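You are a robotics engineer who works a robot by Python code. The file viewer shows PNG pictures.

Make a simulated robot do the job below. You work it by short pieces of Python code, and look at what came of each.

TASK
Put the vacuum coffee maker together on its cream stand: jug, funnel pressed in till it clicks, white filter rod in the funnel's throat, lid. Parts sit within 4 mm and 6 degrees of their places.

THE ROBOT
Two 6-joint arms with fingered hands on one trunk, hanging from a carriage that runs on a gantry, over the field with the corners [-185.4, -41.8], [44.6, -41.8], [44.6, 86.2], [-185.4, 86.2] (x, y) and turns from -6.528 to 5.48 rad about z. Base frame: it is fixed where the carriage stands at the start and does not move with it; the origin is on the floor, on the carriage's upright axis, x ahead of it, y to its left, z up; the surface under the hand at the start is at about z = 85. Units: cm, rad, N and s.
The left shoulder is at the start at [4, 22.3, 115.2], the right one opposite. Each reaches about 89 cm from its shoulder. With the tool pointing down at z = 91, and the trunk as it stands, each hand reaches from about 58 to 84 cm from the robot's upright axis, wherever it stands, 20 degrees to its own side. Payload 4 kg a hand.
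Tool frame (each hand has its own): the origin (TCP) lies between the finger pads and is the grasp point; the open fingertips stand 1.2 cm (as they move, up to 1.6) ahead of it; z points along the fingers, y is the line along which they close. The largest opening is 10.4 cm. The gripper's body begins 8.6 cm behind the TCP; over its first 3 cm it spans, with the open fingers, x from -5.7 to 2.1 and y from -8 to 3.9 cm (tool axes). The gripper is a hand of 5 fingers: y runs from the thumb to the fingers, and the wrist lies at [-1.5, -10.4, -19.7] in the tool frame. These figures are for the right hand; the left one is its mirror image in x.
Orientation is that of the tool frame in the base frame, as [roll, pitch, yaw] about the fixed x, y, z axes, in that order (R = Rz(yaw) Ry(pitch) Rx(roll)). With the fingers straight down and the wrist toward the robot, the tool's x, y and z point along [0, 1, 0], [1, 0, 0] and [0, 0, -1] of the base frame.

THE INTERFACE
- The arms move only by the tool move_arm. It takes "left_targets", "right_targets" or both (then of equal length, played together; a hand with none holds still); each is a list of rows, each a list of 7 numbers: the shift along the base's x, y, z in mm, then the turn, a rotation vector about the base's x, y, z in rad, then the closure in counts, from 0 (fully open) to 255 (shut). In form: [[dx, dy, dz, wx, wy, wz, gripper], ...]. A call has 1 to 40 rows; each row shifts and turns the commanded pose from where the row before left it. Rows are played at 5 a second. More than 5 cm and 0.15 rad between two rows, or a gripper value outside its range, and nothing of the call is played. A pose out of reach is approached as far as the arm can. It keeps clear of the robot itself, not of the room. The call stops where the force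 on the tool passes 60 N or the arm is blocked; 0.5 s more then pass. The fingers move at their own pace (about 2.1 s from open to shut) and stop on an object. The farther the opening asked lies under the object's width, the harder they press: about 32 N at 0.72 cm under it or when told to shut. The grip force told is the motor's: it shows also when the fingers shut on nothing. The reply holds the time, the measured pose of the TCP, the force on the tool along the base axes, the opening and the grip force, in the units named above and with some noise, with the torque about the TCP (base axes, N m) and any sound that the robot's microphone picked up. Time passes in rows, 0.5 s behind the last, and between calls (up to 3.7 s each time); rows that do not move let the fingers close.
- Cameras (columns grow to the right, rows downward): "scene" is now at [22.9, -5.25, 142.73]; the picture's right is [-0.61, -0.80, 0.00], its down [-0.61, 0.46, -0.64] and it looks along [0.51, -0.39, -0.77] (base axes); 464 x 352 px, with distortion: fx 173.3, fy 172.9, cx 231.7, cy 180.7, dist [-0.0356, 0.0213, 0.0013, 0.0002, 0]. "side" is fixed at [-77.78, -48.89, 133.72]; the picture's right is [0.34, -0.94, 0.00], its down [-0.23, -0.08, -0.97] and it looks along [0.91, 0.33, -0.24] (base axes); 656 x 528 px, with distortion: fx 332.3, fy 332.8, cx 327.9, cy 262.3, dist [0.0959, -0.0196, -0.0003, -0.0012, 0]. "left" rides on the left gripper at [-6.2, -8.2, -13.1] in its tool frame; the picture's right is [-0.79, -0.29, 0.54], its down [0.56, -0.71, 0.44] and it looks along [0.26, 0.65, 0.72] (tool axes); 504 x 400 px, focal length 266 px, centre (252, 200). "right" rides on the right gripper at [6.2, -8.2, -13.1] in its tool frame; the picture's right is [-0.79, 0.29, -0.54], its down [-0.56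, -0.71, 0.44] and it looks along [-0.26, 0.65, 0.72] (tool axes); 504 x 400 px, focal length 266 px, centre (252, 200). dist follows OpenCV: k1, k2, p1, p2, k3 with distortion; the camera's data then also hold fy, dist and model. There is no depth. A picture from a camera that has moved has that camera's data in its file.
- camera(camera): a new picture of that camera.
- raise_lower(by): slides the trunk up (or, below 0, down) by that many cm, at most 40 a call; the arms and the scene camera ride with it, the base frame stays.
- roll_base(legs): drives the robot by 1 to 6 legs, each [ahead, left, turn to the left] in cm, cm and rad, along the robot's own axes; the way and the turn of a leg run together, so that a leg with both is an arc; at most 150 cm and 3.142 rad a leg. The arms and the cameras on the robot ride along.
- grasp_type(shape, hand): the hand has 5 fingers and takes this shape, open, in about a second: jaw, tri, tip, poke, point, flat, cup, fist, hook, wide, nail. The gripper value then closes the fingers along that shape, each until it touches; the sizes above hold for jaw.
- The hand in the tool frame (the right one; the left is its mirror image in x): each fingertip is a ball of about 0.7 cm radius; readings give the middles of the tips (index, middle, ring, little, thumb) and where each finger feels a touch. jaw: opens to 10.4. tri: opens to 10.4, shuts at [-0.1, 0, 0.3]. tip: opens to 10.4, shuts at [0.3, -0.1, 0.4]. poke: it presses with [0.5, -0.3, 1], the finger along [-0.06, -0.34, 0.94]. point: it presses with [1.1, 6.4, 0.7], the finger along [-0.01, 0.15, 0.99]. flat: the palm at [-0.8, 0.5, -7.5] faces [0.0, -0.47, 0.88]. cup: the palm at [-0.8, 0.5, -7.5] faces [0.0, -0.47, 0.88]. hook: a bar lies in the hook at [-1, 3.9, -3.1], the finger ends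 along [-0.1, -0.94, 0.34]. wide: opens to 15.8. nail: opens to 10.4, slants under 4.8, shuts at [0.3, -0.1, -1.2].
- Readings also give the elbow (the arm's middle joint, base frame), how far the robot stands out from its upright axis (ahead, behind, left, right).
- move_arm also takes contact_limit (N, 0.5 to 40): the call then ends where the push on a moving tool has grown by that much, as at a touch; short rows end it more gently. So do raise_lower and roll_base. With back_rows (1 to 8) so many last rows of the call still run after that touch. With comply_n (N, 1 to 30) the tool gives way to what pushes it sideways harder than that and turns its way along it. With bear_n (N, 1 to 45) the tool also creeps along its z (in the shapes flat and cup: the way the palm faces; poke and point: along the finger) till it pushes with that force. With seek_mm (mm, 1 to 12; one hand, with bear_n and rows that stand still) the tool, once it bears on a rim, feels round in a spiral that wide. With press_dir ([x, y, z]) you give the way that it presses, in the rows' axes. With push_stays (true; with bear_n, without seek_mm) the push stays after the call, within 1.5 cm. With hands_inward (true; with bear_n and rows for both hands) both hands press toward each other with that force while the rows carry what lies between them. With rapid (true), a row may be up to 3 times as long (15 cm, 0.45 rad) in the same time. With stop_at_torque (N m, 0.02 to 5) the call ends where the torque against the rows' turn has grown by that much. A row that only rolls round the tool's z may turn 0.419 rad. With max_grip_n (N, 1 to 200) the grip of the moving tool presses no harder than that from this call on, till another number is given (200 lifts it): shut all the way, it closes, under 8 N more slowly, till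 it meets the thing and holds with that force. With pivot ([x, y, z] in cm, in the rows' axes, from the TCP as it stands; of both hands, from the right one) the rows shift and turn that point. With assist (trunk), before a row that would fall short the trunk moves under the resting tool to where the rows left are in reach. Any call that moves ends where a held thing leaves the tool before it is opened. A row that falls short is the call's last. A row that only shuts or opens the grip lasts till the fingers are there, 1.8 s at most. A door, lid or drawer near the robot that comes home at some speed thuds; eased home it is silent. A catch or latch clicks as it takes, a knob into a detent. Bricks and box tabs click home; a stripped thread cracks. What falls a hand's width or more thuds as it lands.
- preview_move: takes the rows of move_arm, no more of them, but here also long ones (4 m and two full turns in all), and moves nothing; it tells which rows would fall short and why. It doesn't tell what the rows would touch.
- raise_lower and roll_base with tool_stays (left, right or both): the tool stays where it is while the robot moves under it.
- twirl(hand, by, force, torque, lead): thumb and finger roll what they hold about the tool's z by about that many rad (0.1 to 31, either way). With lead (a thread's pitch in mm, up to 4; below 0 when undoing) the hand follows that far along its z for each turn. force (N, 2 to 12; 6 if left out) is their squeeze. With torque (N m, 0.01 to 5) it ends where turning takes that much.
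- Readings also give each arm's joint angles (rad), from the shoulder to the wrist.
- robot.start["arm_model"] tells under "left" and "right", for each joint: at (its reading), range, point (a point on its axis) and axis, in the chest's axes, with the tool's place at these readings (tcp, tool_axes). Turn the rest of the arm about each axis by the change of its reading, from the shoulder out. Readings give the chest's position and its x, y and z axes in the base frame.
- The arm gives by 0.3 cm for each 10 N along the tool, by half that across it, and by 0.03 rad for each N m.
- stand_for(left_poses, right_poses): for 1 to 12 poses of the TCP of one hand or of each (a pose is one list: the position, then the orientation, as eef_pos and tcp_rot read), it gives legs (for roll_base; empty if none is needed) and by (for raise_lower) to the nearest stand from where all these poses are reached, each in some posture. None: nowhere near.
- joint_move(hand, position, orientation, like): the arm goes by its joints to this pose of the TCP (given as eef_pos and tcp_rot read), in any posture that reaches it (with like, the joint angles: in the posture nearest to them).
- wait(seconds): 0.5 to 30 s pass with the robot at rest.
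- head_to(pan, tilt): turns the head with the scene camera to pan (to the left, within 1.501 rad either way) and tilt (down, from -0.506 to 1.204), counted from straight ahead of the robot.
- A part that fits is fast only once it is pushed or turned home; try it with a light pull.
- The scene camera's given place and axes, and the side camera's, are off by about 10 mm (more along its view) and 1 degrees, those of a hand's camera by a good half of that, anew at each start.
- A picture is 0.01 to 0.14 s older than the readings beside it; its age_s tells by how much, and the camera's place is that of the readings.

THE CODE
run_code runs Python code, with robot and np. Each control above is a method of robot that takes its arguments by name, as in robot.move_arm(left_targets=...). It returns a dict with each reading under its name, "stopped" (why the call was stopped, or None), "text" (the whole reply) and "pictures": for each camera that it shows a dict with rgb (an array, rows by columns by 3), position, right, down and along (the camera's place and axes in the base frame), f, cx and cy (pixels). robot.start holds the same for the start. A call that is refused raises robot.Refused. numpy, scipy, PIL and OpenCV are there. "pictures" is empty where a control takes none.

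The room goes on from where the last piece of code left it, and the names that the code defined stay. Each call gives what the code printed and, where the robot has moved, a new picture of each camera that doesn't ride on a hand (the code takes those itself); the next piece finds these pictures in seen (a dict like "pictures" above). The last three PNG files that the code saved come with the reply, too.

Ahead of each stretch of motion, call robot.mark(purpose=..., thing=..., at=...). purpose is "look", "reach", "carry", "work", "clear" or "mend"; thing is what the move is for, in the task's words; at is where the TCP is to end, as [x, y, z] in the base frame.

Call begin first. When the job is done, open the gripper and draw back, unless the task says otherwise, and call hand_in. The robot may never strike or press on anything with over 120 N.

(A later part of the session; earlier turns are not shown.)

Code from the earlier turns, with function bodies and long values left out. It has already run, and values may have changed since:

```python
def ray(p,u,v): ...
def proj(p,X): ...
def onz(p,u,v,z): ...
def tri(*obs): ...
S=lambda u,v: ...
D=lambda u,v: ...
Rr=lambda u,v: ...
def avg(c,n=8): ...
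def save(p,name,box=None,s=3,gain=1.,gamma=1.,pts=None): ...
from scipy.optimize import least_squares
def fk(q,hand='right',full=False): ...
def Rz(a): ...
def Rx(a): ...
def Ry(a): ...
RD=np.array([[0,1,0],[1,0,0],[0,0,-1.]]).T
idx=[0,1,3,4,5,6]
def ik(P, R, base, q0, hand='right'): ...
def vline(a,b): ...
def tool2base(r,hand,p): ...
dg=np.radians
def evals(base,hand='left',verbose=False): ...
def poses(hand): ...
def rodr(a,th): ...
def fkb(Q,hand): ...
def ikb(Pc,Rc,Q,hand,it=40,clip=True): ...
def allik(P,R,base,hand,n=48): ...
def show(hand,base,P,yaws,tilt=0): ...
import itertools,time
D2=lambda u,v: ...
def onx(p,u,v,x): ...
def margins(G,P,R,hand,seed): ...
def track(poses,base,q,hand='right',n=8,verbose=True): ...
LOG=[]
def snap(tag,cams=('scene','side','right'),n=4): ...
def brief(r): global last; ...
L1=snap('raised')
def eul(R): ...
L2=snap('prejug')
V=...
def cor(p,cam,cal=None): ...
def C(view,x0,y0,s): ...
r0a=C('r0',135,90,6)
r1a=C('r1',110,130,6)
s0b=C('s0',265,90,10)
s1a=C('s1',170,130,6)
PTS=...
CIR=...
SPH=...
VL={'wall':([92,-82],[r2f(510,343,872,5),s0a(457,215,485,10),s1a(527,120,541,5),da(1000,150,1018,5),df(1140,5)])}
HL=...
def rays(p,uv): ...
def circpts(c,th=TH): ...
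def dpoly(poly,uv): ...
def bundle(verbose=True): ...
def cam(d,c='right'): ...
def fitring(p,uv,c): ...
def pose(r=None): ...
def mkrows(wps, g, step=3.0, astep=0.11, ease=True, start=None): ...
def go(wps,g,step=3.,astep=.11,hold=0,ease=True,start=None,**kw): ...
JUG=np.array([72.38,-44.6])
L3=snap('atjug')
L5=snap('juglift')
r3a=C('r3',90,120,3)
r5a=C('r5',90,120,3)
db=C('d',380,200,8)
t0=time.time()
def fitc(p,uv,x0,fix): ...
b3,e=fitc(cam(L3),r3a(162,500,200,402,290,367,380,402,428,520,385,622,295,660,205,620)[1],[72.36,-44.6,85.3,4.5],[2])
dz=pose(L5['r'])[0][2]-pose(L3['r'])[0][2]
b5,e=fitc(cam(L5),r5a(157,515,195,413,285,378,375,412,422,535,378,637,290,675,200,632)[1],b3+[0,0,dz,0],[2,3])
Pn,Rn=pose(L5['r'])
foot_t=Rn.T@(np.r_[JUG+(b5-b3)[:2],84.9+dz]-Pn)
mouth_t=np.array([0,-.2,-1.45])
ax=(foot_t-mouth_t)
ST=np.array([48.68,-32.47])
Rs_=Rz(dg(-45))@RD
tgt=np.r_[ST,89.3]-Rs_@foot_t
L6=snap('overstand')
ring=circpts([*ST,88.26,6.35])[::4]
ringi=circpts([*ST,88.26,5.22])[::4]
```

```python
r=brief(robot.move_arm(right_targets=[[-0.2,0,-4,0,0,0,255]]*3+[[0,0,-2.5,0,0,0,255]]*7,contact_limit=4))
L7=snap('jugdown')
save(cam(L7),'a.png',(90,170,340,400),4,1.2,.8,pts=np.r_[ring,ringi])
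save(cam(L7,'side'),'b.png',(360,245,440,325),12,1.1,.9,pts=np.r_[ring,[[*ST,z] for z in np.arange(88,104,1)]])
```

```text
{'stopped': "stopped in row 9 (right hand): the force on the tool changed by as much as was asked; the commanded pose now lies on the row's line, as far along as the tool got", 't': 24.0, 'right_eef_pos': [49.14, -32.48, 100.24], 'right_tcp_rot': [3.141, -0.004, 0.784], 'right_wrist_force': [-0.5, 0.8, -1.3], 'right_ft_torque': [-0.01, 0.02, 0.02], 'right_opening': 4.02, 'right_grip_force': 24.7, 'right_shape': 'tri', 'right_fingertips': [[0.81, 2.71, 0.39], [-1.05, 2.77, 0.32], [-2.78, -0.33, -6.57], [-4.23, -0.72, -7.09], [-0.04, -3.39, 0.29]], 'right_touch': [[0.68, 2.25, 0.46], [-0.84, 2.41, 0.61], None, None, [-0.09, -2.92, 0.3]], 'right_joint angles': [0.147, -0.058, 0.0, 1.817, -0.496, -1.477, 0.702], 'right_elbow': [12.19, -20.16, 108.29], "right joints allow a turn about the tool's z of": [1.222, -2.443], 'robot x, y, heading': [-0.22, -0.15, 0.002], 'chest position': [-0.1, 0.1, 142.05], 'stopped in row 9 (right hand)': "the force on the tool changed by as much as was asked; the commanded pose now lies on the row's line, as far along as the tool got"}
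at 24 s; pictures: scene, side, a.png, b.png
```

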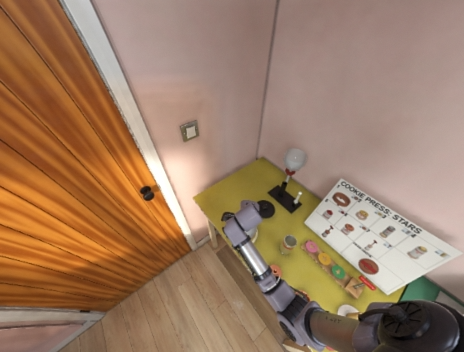

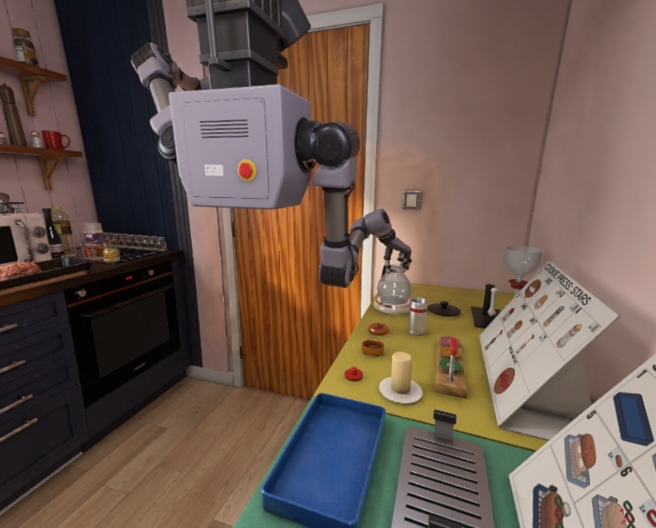

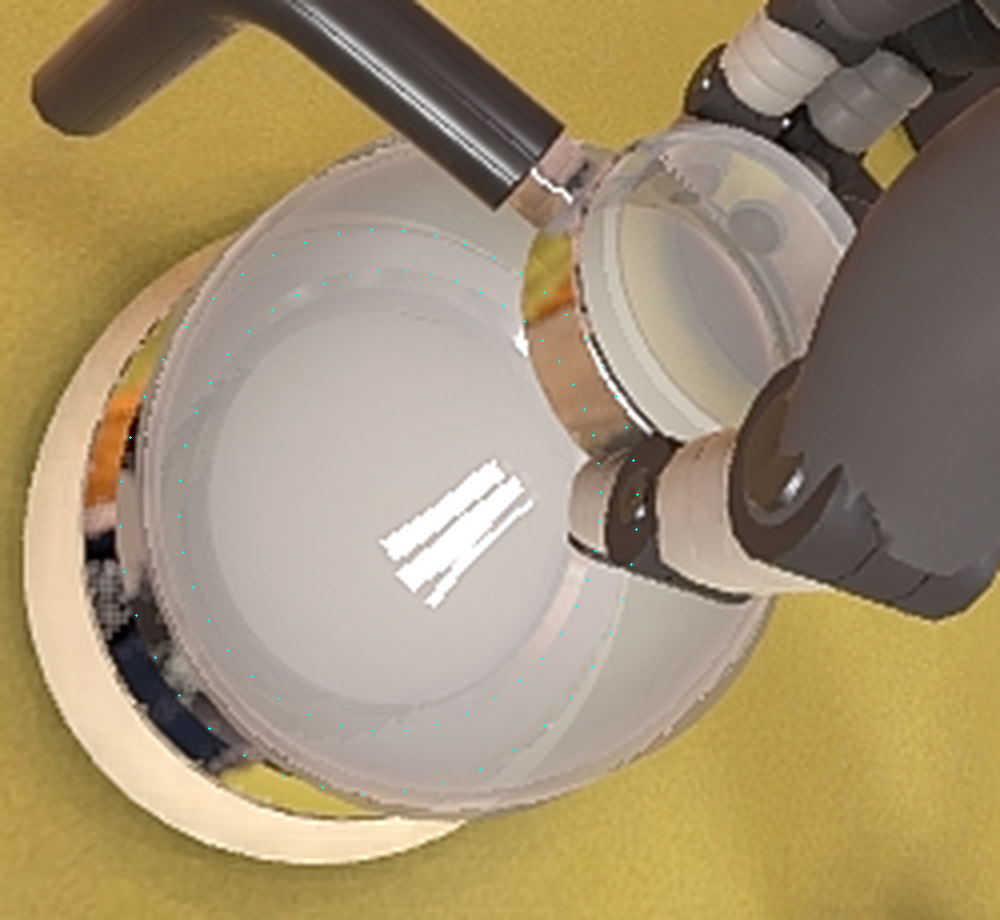

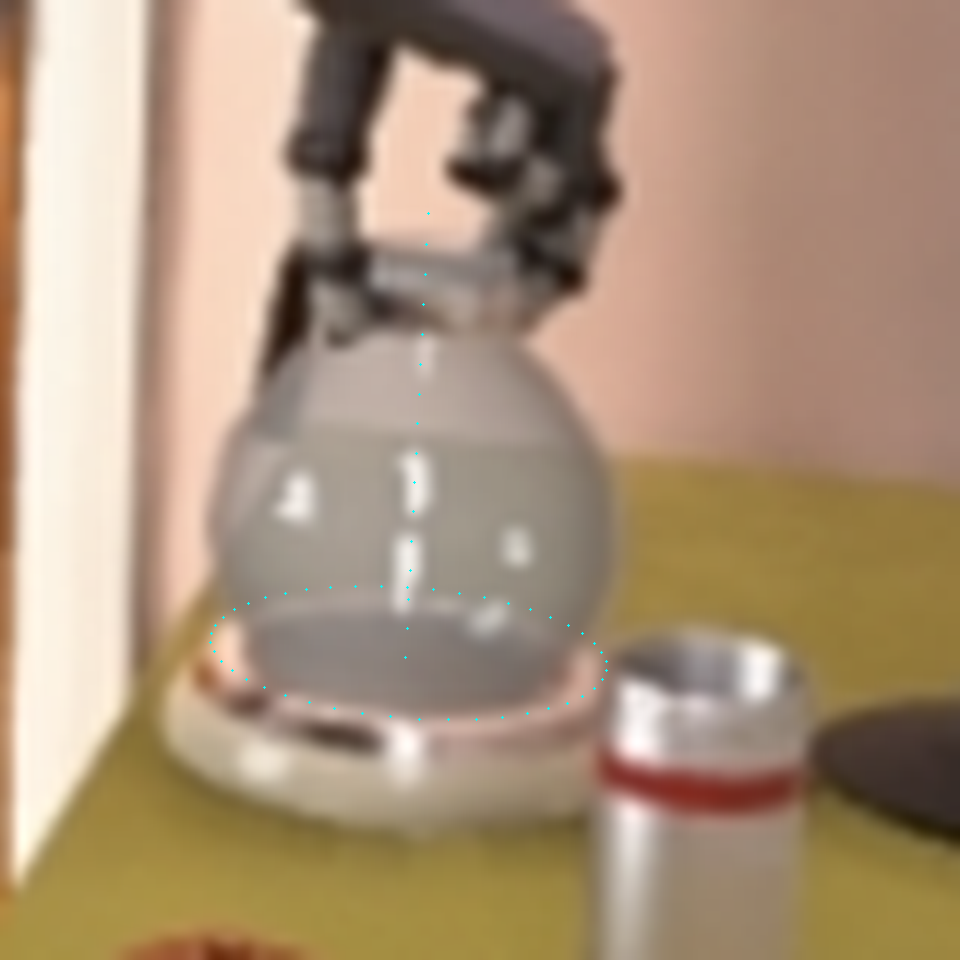

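```python
robot.mark(purpose='clear',thing='jug',at=[49.1,-32.5,106])
r=brief(robot.move_arm(right_targets=[[0,0,-0.8,0,0,0,60]]))
L8=snap('jugfree')
save(cam(L8),'a.png',(90,170,340,400),4,1.2,.8,pts=np.r_[ring,ringi])
SD=avg('side',16)
save(SD,'b.png',(495,235,555,300),16,1.3,1.2)
save(L2['scene'],'c.png',(275,130,320,180),20,1.2,1.3)
```

```text
{'stopped': None, 't': 25.6, 'right_eef_pos': [49.15, -32.48, 100.24], 'right_tcp_rot': [3.141, -0.005, 0.784], 'right_wrist_force': [0.2, 0.5, 0.2], 'right_ft_torque': [0.02, 0.02, 0.0], 'right_opening': 7.95, 'right_grip_force': 0.0, 'right_shape': 'tri', 'right_fingertips': [[1.02, 4.71, 0.37], [-1.03, 4.64, 0.45], [-2.55, -0.7, -5.47], [-4.19, -1.07, -6.18], [0.08, -4.78, 0.42]], 'right_joint angles': [0.145, -0.058, 0.0, 1.819, -0.496, -1.475, 0.703], 'right_elbow': [12.19, -20.16, 108.29], "right joints allow a turn about the tool's z of": [1.222, -2.443], 'robot x, y, heading': [-0.22, -0.15, 0.002], 'chest position': [-0.09, 0.09, 142.05]}
at 26 s; pictures: scene, side, a.png, b.png, c.png
```

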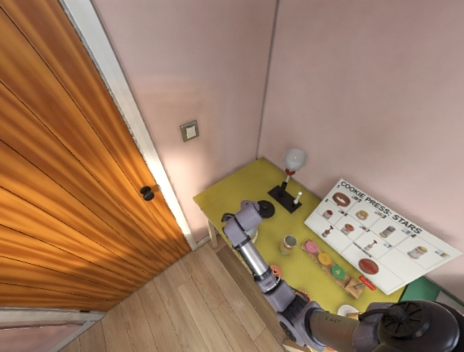

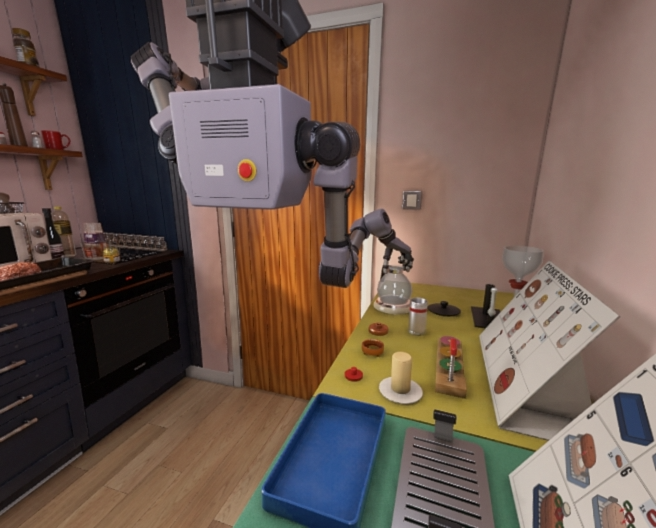

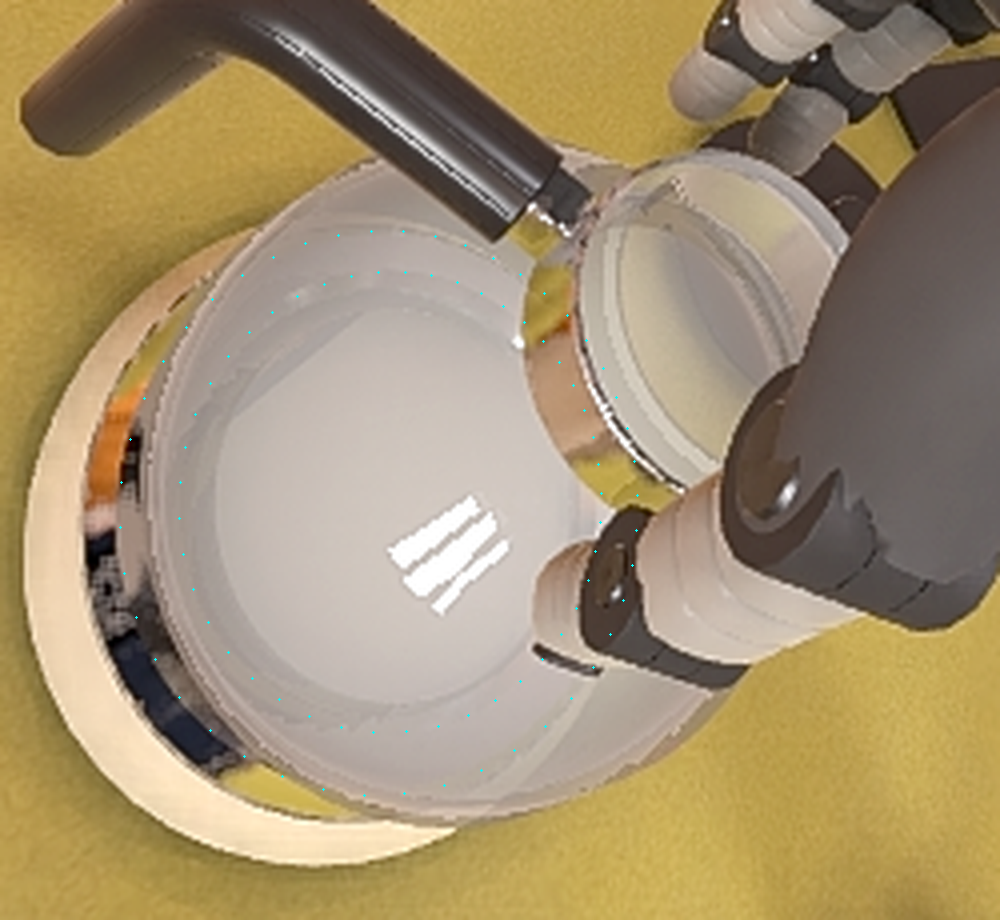

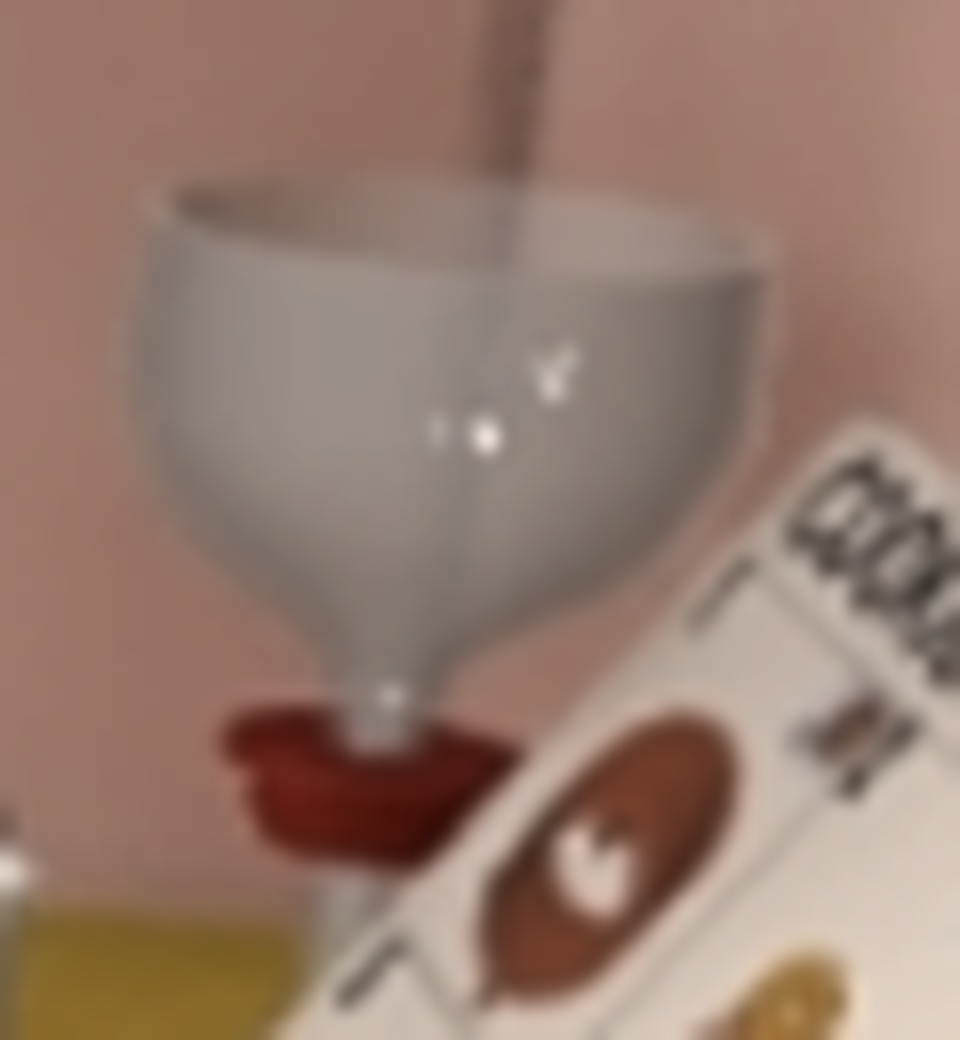

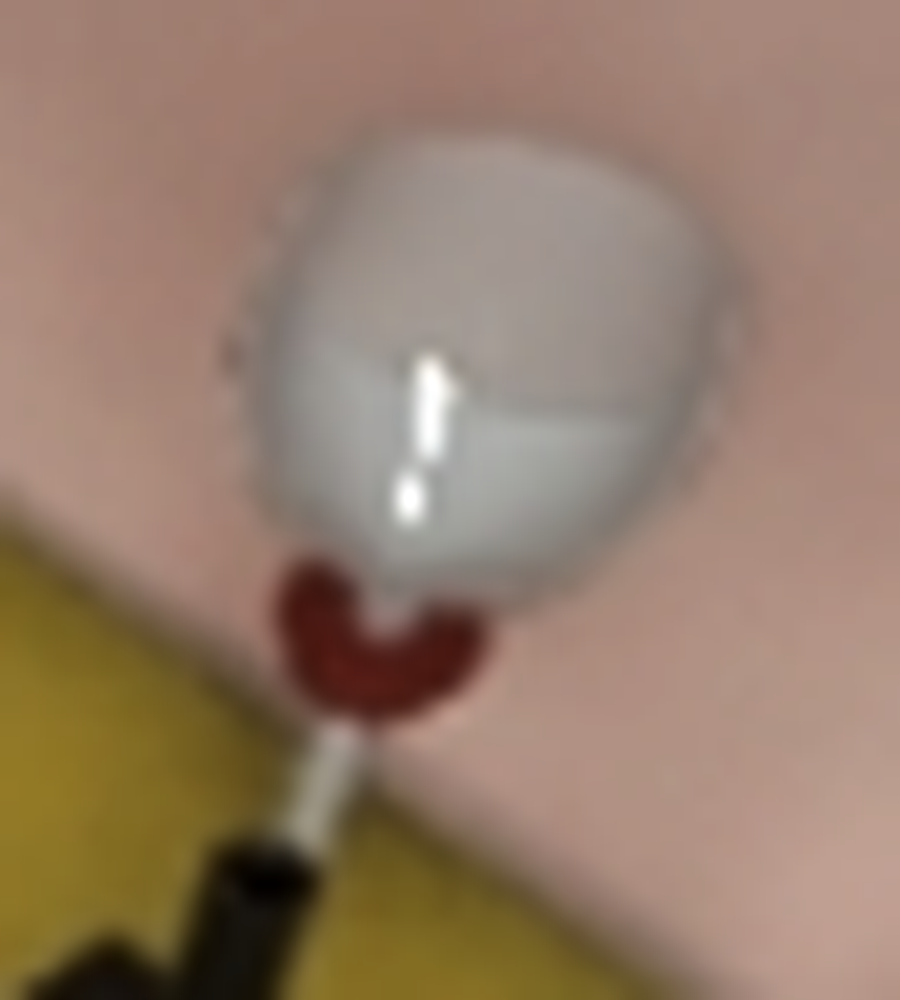

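```python
FU=np.array([56.2,-74.95]);ps=cor(SD,'side');dc=C('d',495,235,16)
def prof(p,uv,c):
    out=[]
    for r_ in rays(p,uv):
        o=p['position'];t=((c-o[:2])@r_[:2])/(r_[:2]@r_[:2]);X=o+t*r_;w=X[:2]-c
        out.append([np.sign(np.cross(np.r_[r_[:2],0],np.r_[w,0])[2])*np.linalg.norm(w),X[2]])
    return np.array(out)
print('left',prof(ps,dc(150,195,128,280,120,370,150,465,210,545,290,615,330,680,222,730,250,800,270,850,315,900)[1],FU).tolist().__repr__()[:0],prof(ps,dc(150,195,128,280,120,370,150,465,210,545,290,615,330,680,222,730,250,800,270,850,315,900)[1],FU))
print('right',prof(ps,dc(778,255,778,340,757,440,700,520,620,585,500,640,445,690,520,762)[1],FU))
V['s2']=(L2['scene'],'scene');s2c=C('s2',275,130,20)
print('scene',prof(cam(L2,'scene'),s2c(225,350,245,470,752,310,715,450,275,610,488,635)[1],FU))
print('gasket r5',fitc(cam(L5),C('r5',335,255,8)(625,215,622,290,660,400,720,480,780,520,815,495)[1],[*FU,97.9,2.9],[2]))
r8a=C('r8',90,170,4)
print('mouth',fitc(cam(L8),r8a(700,150,780,180,845,250,620,190,592,290,620,390,680,460)[1],[*ST,101.7,2.8],[2,3]))
print('jug bottom',fitc(cam(L8),r8a(217,490,262,380,385,305,490,345,530,620,390,706,265,640)[1],[*ST,87.9,4.56],[2,3]))
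q0=np.array(last['right_joint angles'])[idx]
for b in [(0,0,142,0),(0,-5,142,0.05),(0,-8,142,0.15)]:
  for yaw,tl in [(0,-15),(8,-12)]:
    print(b,yaw,tl);Rf=Rz(dg(yaw))@Rx(dg(tl))@RD
    q=track([('up',[49,-32.5,108],Rs_),('pref',[56.2,-72,118],Rf),('fun',[56.2,-74.9,107.3],Rf)],b,q0)
    b2=(b[0],b[1],153,b[3]);Ri=Rz(dg(15))@Rx(dg(tl))@RD
    track([('lift',[56.2,-74.9,118.3],Rf),('above',[48.7,-32.5,125.5],Ri),('in',[48.7,-32.5,111.5],Ri)],b2,q)
```

```text
left  [[  5.71 109.91]
 [  5.91 107.94]
 [  5.83 105.86]
 [  5.   103.73]
 [  3.64 102.02]
 [  1.94 100.61]
 [  1.02  99.22]
 [  2.93  97.75]
 [  2.21  96.2 ]
 [  1.7   95.09]
 [  0.72  94.06]]
right [[ -5.78 109.73]
 [ -6.02 107.91]
 [ -5.95 105.7 ]
 [ -5.19 103.82]
 [ -3.98 102.17]
 [ -1.99 100.61]
 [ -1.13  99.31]
 [ -2.68  97.9 ]]
scene [[  6.19 105.48]
 [  4.8  101.73]
 [ -5.61 110.71]
 [ -6.11 106.55]
 [  2.92  97.2 ]
 [ -2.63  98.48]]
gasket r5 (array([ 56.05, -75.52,  97.9 ,   2.97]), np.float64(0.3))
mouth (array([ 48.48, -32.28, 101.7 ,   2.8 ]), np.float64(3.4))
jug bottom (array([ 48.52, -32.55,  87.9 ,   4.56]), np.float64(2.6))
(0, 0, 142, 0) 0 -15
    up [ 0.26 -0.07  1.95 -0.51 -1.7   0.59] err 0.00 marg 0.31 elbow [ 16. -20. 110.] wrist [ 41. -26. 128.]
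  pref [ 0.81  0.86  1.01  0.68 -1.27 -0.53] err 0.00 marg 0.29 elbow [ 22. -48. 129.] wrist [ 46. -68. 137.]
   fun [ 0.96  0.77  0.48  0.67 -0.95 -0.84] err 0.00 marg 0.45 elbow [ 26. -46. 130.] wrist [ 46. -71. 127.]
  lift [ 0.96  0.77  0.48  0.67 -0.95 -0.84] err 0.00 marg 0.45 elbow [ 26. -46. 141.] wrist [ 46. -71. 138.]
 above [ 0.29  0.17  2.22  0.12 -1.82 -0.27] err 0.00 marg 0.19 elbow [ 17. -28. 121.] wrist [ 38. -32. 145.]
    in [ 0.05  0.13  2.    0.06 -1.36 -0.3 ] err 0.00 marg 0.25 elbow [  9. -27. 119.] wrist [ 38. -32. 131.]
(0, 0, 142, 0) 8 -12
    up [ 0.26 -0.07  1.95 -0.51 -1.7   0.59] err 0.00 marg 0.31 elbow [ 16. -20. 110.] wrist [ 41. -26. 128.]
  pref [ 0.91  0.87  0.87  0.79 -1.31 -0.75] err 0.00 marg 0.29 elbow [ 24. -48. 131.] wrist [ 45. -71. 138.]
   fun [ 1.04  0.81  0.5   0.76 -1.12 -0.98] err 6.74 marg 0.46 elbow [ 22. -47. 126.] wrist [ 45. -69. 127.]
  lift [ 1.04  0.81  0.5   0.76 -1.12 -0.98] err 6.74 marg 0.46 elbow [ 22. -47. 137.] wrist [ 45. -69. 138.]
 above [ 0.29  0.23  2.22  0.22 -1.82 -0.19] err 0.00 marg 0.19 elbow [ 16. -30. 122.] wrist [ 38. -33. 145.]
    in [ 0.05  0.17  2.    0.14 -1.37 -0.26] err 0.00 marg 0.24 elbow [  9. -28. 119.] wrist [ 38. -33. 131.]
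(0, -5, 142, 0.05) 0 -15
    up [ 0.24 -0.19  1.97 -0.65 -1.68  0.58] err 0.00 marg 0.21 elbow [ 16. -20. 110.] wrist [ 41. -26. 128.]
  pref [ 0.51  1.    1.34  0.79 -1.27 -0.25] err 0.00 marg 0.25 elbow [ 18. -55. 127.] wrist [ 46. -68. 137.]
   fun [ 0.5   0.89  1.07  0.77 -1.03 -0.43] err 0.00 marg 0.77 elbow [ 19. -53. 124.] wrist [ 46. -71. 127.]
  lift [ 0.5   0.89  1.07  0.77 -1.03 -0.43] err 0.00 marg 0.98 elbow [ 19. -53. 135.] wrist [ 46. -71. 138.]
 above [ 0.29 -0.    2.25 -0.08 -1.85 -0.35] err 0.00 marg 0.15 elbow [ 18. -26. 121.] wrist [ 38. -32. 145.]
    in [ 0.02 -0.    2.04 -0.08 -1.37 -0.31] err 0.00 marg 0.21 elbow [  9. -27. 119.] wrist [ 38. -32. 131.]
(0, -5, 142, 0.05) 8 -12
    up [ 0.24 -0.19  1.97 -0.65 -1.68  0.58] err 0.00 marg 0.21 elbow [ 16. -20. 110.] wrist [ 41. -26. 128.]
  pref [ 0.56  1.02  1.26  0.96 -1.28 -0.44] err 0.00 marg 0.26 elbow [ 19. -56. 128.] wrist [ 45. -71. 138.]
   fun [ 0.58  0.91  0.95  0.94 -1.08 -0.68] err 0.00 marg 0.76 elbow [ 21. -53. 126.] wrist [ 45. -74. 127.]
  lift [ 0.58  0.91  0.95  0.94 -1.08 -0.68] err 0.00 marg 0.92 elbow [ 21. -53. 137.] wrist [ 45. -74. 138.]
 above [ 0.29  0.06  2.26  0.02 -1.87 -0.27] err 0.00 marg 0.13 elbow [ 18. -28. 121.] wrist [ 38. -33. 145.]
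    in [ 0.03  0.04  2.04 -0.   -1.4  -0.27] err 0.00 marg 0.19 elbow [  9. -28. 119.] wrist [ 38. -33. 131.]
(0, -8, 142, 0.15) 0 -15
    up [ 0.19 -0.16  2.04 -0.67 -1.74  0.65] err 0.00 marg 0.24 elbow [ 16. -23. 109.] wrist [ 41. -26. 128.]
  pref [-0.    0.94  2.08  0.39 -1.54  0.84] err 9.12 marg 0.19 elbow [ 20. -61. 149.] wrist [ 49. -64. 136.]
   fun [ 0.05  1.15  1.32  0.94 -0.86 -0.08] err 10.29 marg 0.43 elbow [ 16. -60. 128.] wrist [ 46. -71. 127.]
  lift [ 0.05  1.15  1.32  0.94 -0.86 -0.08] err 0.00 marg 1.15 elbow [ 16. -60. 139.] wrist [ 46. -71. 138.]
 above [-0.75  2.31  2.4   0.26 -0.86  1.88] err 10.46 marg 0.11 elbow [ 29. -52. 168.] wrist [ 38. -32. 145.]
    in [-1.23  2.53  2.11 -0.09 -0.89  2.38] err 0.00 marg -0.07 elbow [ 37. -45. 160.] wrist [ 38. -32. 131.]
(0, -8, 142, 0.15) 8 -12
    up [ 0.19 -0.16  2.04 -0.67 -1.74  0.65] err 0.00 marg 0.24 elbow [ 16. -23. 109.] wrist [ 41. -26. 128.]
  pref [-0.1   1.09  2.1   0.51 -1.39  0.92] err 9.32 marg 0.21 elbow [ 23. -59. 151.] wrist [ 50. -66. 135.]
   fun [-1.11  2.09  0.96  3.37 -0.37 -1.35] err 2.90 marg -0.50 elbow [ 28. -57. 147.] wrist [ 45. -74. 127.]
  lift [-1.11  2.09  0.96  3.37 -0.37 -1.35] err 0.00 marg -0.50 elbow [ 28. -57. 158.] wrist [ 45. -74. 138.]
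 above [-0.75  3.03  2.3   3.35  0.59 -0.5 ] err 10.13 marg -1.36 elbow [ 33. -29. 176.] wrist [ 38. -33. 145.]
    in [-1.22  3.07  2.1   3.24  0.85 -0.35] err 0.00 marg -0.50 elbow [ 41. -27. 162.] wrist [ 38. -33. 131.]
at 26 s; pictures: none, as the robot has not moved
```

```python
robot.mark(purpose='reach',thing='funnel',at=[56.2,-75,107.8])
Rm=Rz(dg(-42))@RD
r=go([([49.2,-32.8,104.5],Rs_),([52.5,-44,114],Rm)],(60,0),2.8)
r=brief(robot.grasp_type(shape='wide',hand='right'))
L9=snap('wide',n=8)
save(cam(L9),'a.png',None,2,1.1,.8,pts=np.r_[circpts([*ST,101.7,2.8])[::6],circpts([*FU,109.85,5.75])[::6]])
save(cam(L9,'side'),'b.png',(385,170,475,260),11,1.2,.8,pts=tool2base(last,'right',last['right_fingertips']))
```

```text
{'stopped': None, 't': 27.9, 'right_eef_pos': [52.5, -44.19, 113.91], 'right_tcp_rot': [3.14, 0.002, 0.839], 'right_wrist_force': [-0.1, 0.6, 0.9], 'right_ft_torque': [0.0, 0.05, 0.03], 'right_opening': 9.56, 'right_grip_force': 0.0, 'right_shape': 'tri', 'right_fingertips': [[1.09, 5.56, 0.45], [-1.01, 5.92, 0.37], [-2.55, -0.7, -5.47], [-4.19, -1.07, -6.18], [-0.07, -5.88, 0.12]], 'right_joint angles': [0.407, 0.377, 0.0, 1.881, -0.044, -1.785, 0.649], 'right_elbow': [19.21, -35.05, 113.44], "right joints allow a turn about the tool's z of": [0.698, -2.094], 'robot x, y, heading': [-0.22, -0.15, 0.002], 'chest position': [-0.09, 0.1, 142.05]}
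{'stopped': None, 't': 28.8, 'right_eef_pos': [52.61, -44.28, 113.89], 'right_tcp_rot': [3.139, 0.004, 0.839], 'right_wrist_force': [0.2, 0.1, -0.3], 'right_ft_torque': [-0.02, -0.03, 0.0], 'right_opening': 14.55, 'right_grip_force': 0.1, 'right_shape': 'wide', 'right_fingertips': [[1.46, 8.5, -1.52], [-1.0, 8.47, -1.41], [-3.3, 8.01, -1.65], [-5.76, 6.79, -2.93], [0.01, -8.31, -1.25]], 'right_joint angles': [0.405, 0.377, 0.0, 1.88, -0.044, -1.784, 0.649], 'right_elbow': [19.21, -35.05, 113.44], 'robot x, y, heading': [-0.22, -0.15, 0.002], 'chest position': [-0.09, 0.09, 142.05]}
at 29 s; pictures: scene, side, a.png, b.png
```

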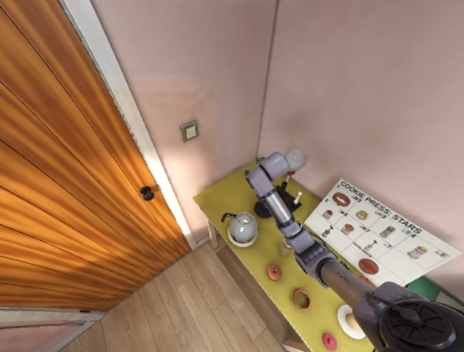

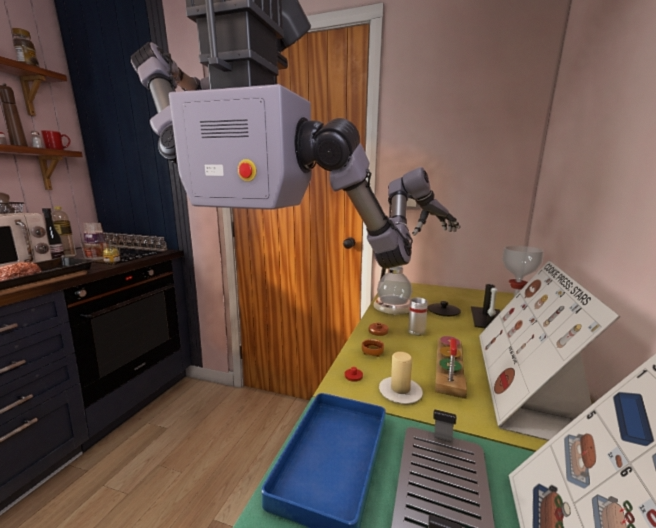

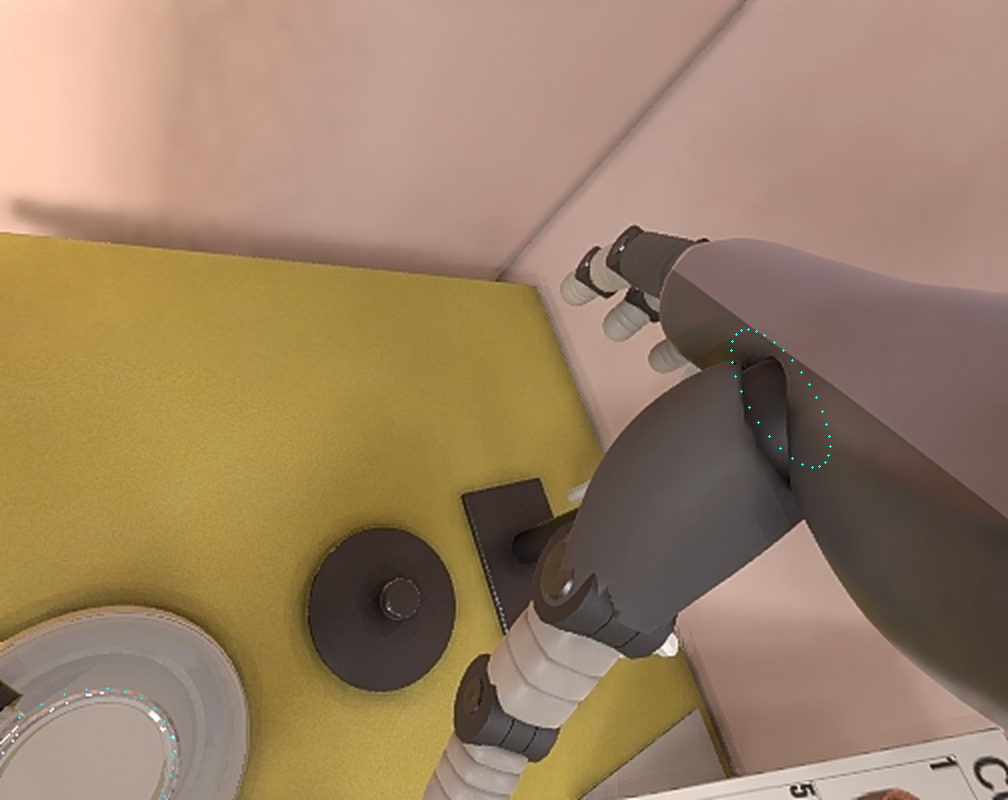

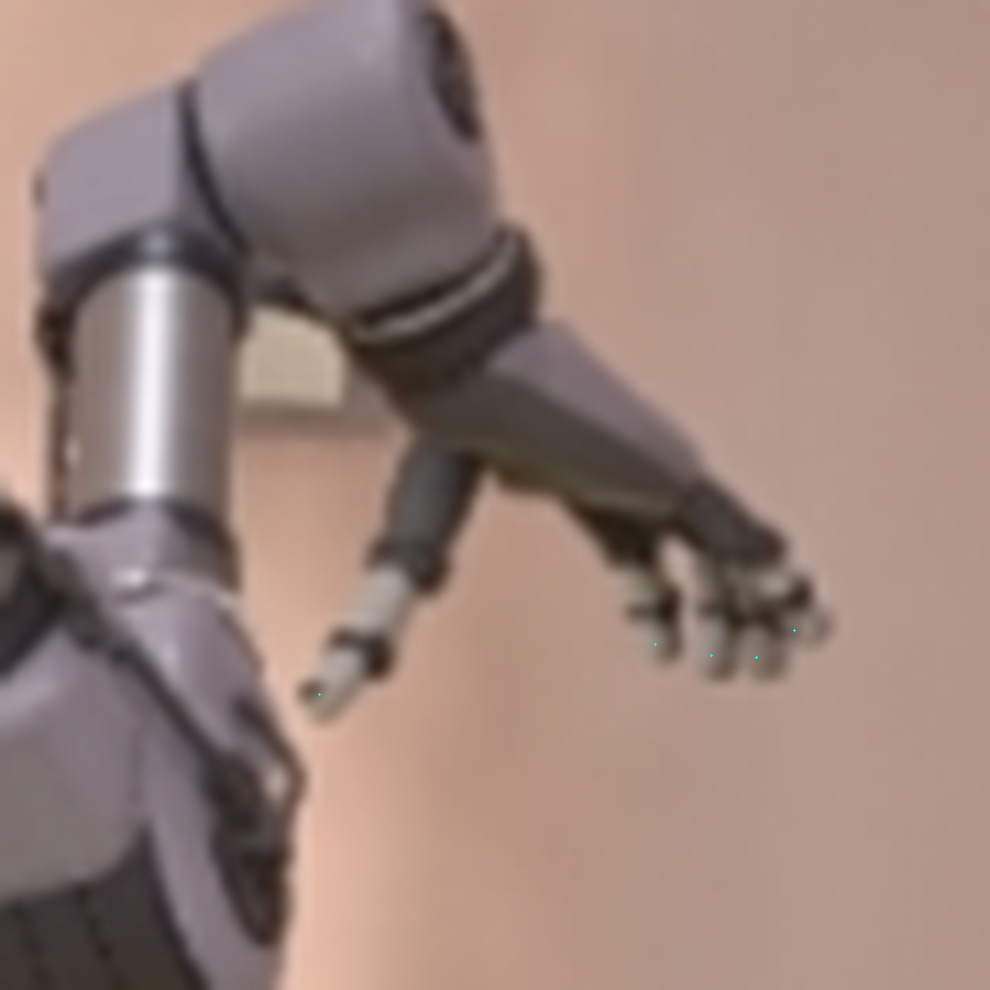

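```python
Rf=Rx(dg(-17))@RD
q0=np.array(last['right_joint angles'])[idx]
track([('now',*pose()),('a',[55.5,-70,115],Rf),('pref',[55.7,-74.5,112.5],Rf),('fun',[55.7,-75.1,107.6],Rf),('fun2',[56.2,-75.6,107.4],Rf)],(-.1,.1,142,0),q0)
print(robot.preview_move(right_targets=mkrows([([55.3,-68,115],Rf),([55.7,-74.3,112.8],Rf),([55.7,-75.3,107.5],Rf)],0))['text'])
r=go([([55.3,-68,115],Rf),([55.7,-74.3,112.8],Rf)],0,2.6)
L10=snap('prefun',n=8)
save(cam(L10),'a.png',None,2,1.1,.8,pts=np.r_[circpts([*FU,109.85,5.75])[::6],circpts([*FU,97.9,2.9])[::10],[[*FU,84.9]]])
save(cam(L10,'side'),'b.png',(475,170,575,300),8,1.2,.8,pts=tool2base(last,'right',last['right_fingertips']))
```

```text
now [ 0.41  0.38  1.87 -0.04 -1.78  0.65] err 0.00 marg 0.23 elbow [ 19. -35. 114.] wrist [ 44. -38. 134.]
     a [ 0.63  0.87  1.17  0.68 -1.22 -0.42] err 0.00 marg 0.30 elbow [ 19. -48. 126.] wrist [ 45. -66. 134.]
  pref [ 0.81  0.83  0.83  0.67 -1.1  -0.65] err 0.00 marg 0.79 elbow [ 23. -48. 128.] wrist [ 45. -70. 132.]
   fun [ 0.86  0.79  0.63  0.67 -0.97 -0.77] err 0.00 marg 0.59 elbow [ 24. -47. 129.] wrist [ 45. -71. 127.]
  fun2 [ 1.03  0.77  0.39  0.63 -0.89 -0.89] err 0.00 marg 0.35 elbow [ 27. -46. 132.] wrist [ 46. -71. 127.]
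every row is in reach
right fingertips at the last pose, as now bent (base frame): [[64.1, -73.2, 108.5], [64.2, -75.5, 109.2], [64.0, -77.8, 110.1], [63.0, -79.7, 112.5], [47.2, -74.7, 108.8]]
{'stopped': None, 't': 32.6, 'right_eef_pos': [55.47, -74.15, 112.77], 'right_tcp_rot': [-3.14, 0.294, 1.575], 'right_wrist_force': [-0.1, 0.4, 0.0], 'right_ft_torque': [0.01, 0.0, -0.02], 'right_opening': 15.72, 'right_grip_force': 0.0, 'right_shape': 'wide', 'right_fingertips': [[1.45, 8.5, -1.79], [-1.03, 8.55, -1.61], [-3.43, 8.58, -2.0], [-6.06, 7.54, -3.66], [0.02, -8.46, -1.37]], 'right_joint angles': [0.77, 0.845, 0.0, 0.89, 0.686, -1.121, -0.62], 'right_elbow': [21.83, -48.13, 127.88], "right joints allow a turn about the tool's z of": [1.745, -0.175], 'robot x, y, heading': [-0.22, -0.15, 0.002], 'chest position': [-0.09, 0.1, 142.05]}
at 33 s; pictures: scene, side, a.png, b.png
```

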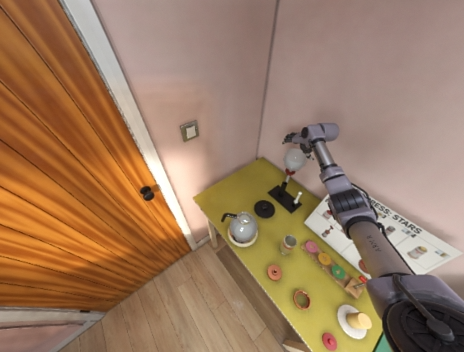

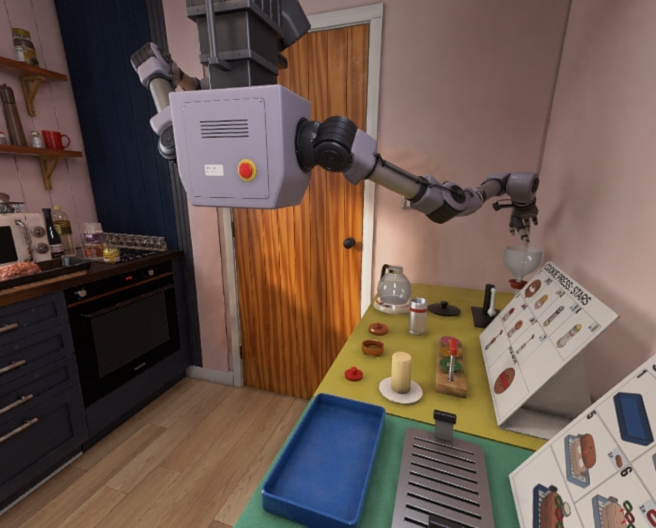

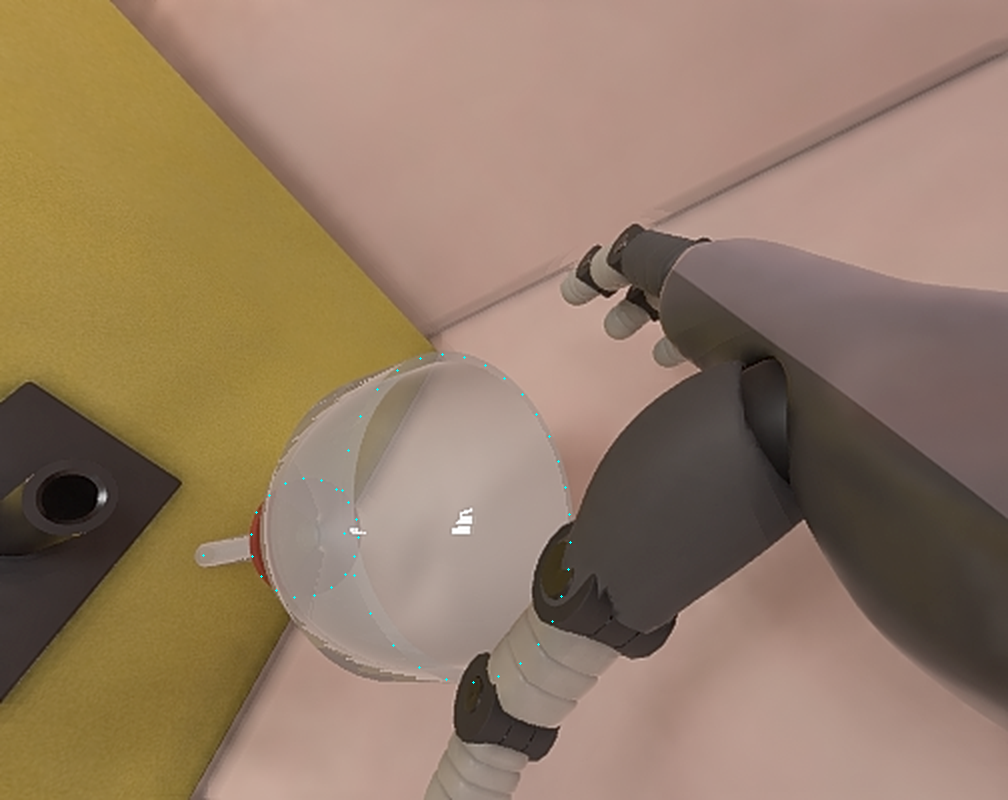

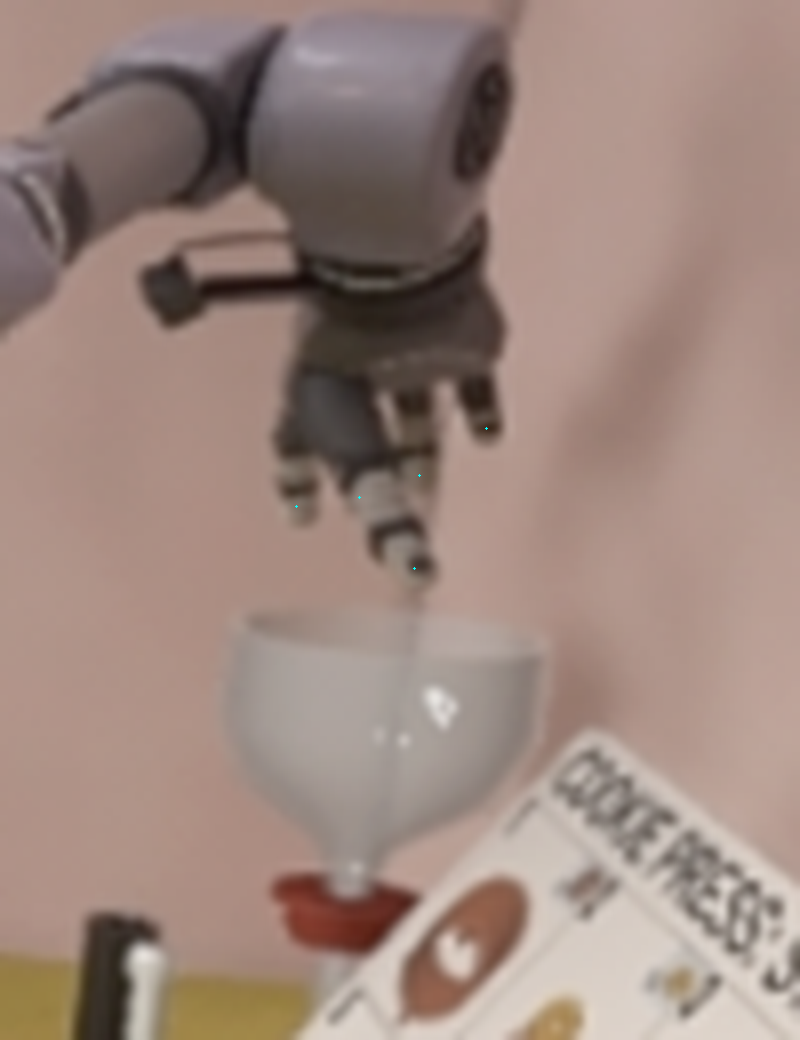

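```python
save(cam(L10),'a.png',(90,165,300,350),5,1.1,1.3)
save(cam(L10),'b.png',(0,180,140,300),7,1.3,.7)
save(cam(L9),'c.png',(0,220,310,400),4,1.2,.8)
```

```text
at 33 s; pictures: a.png, b.png, c.png
```

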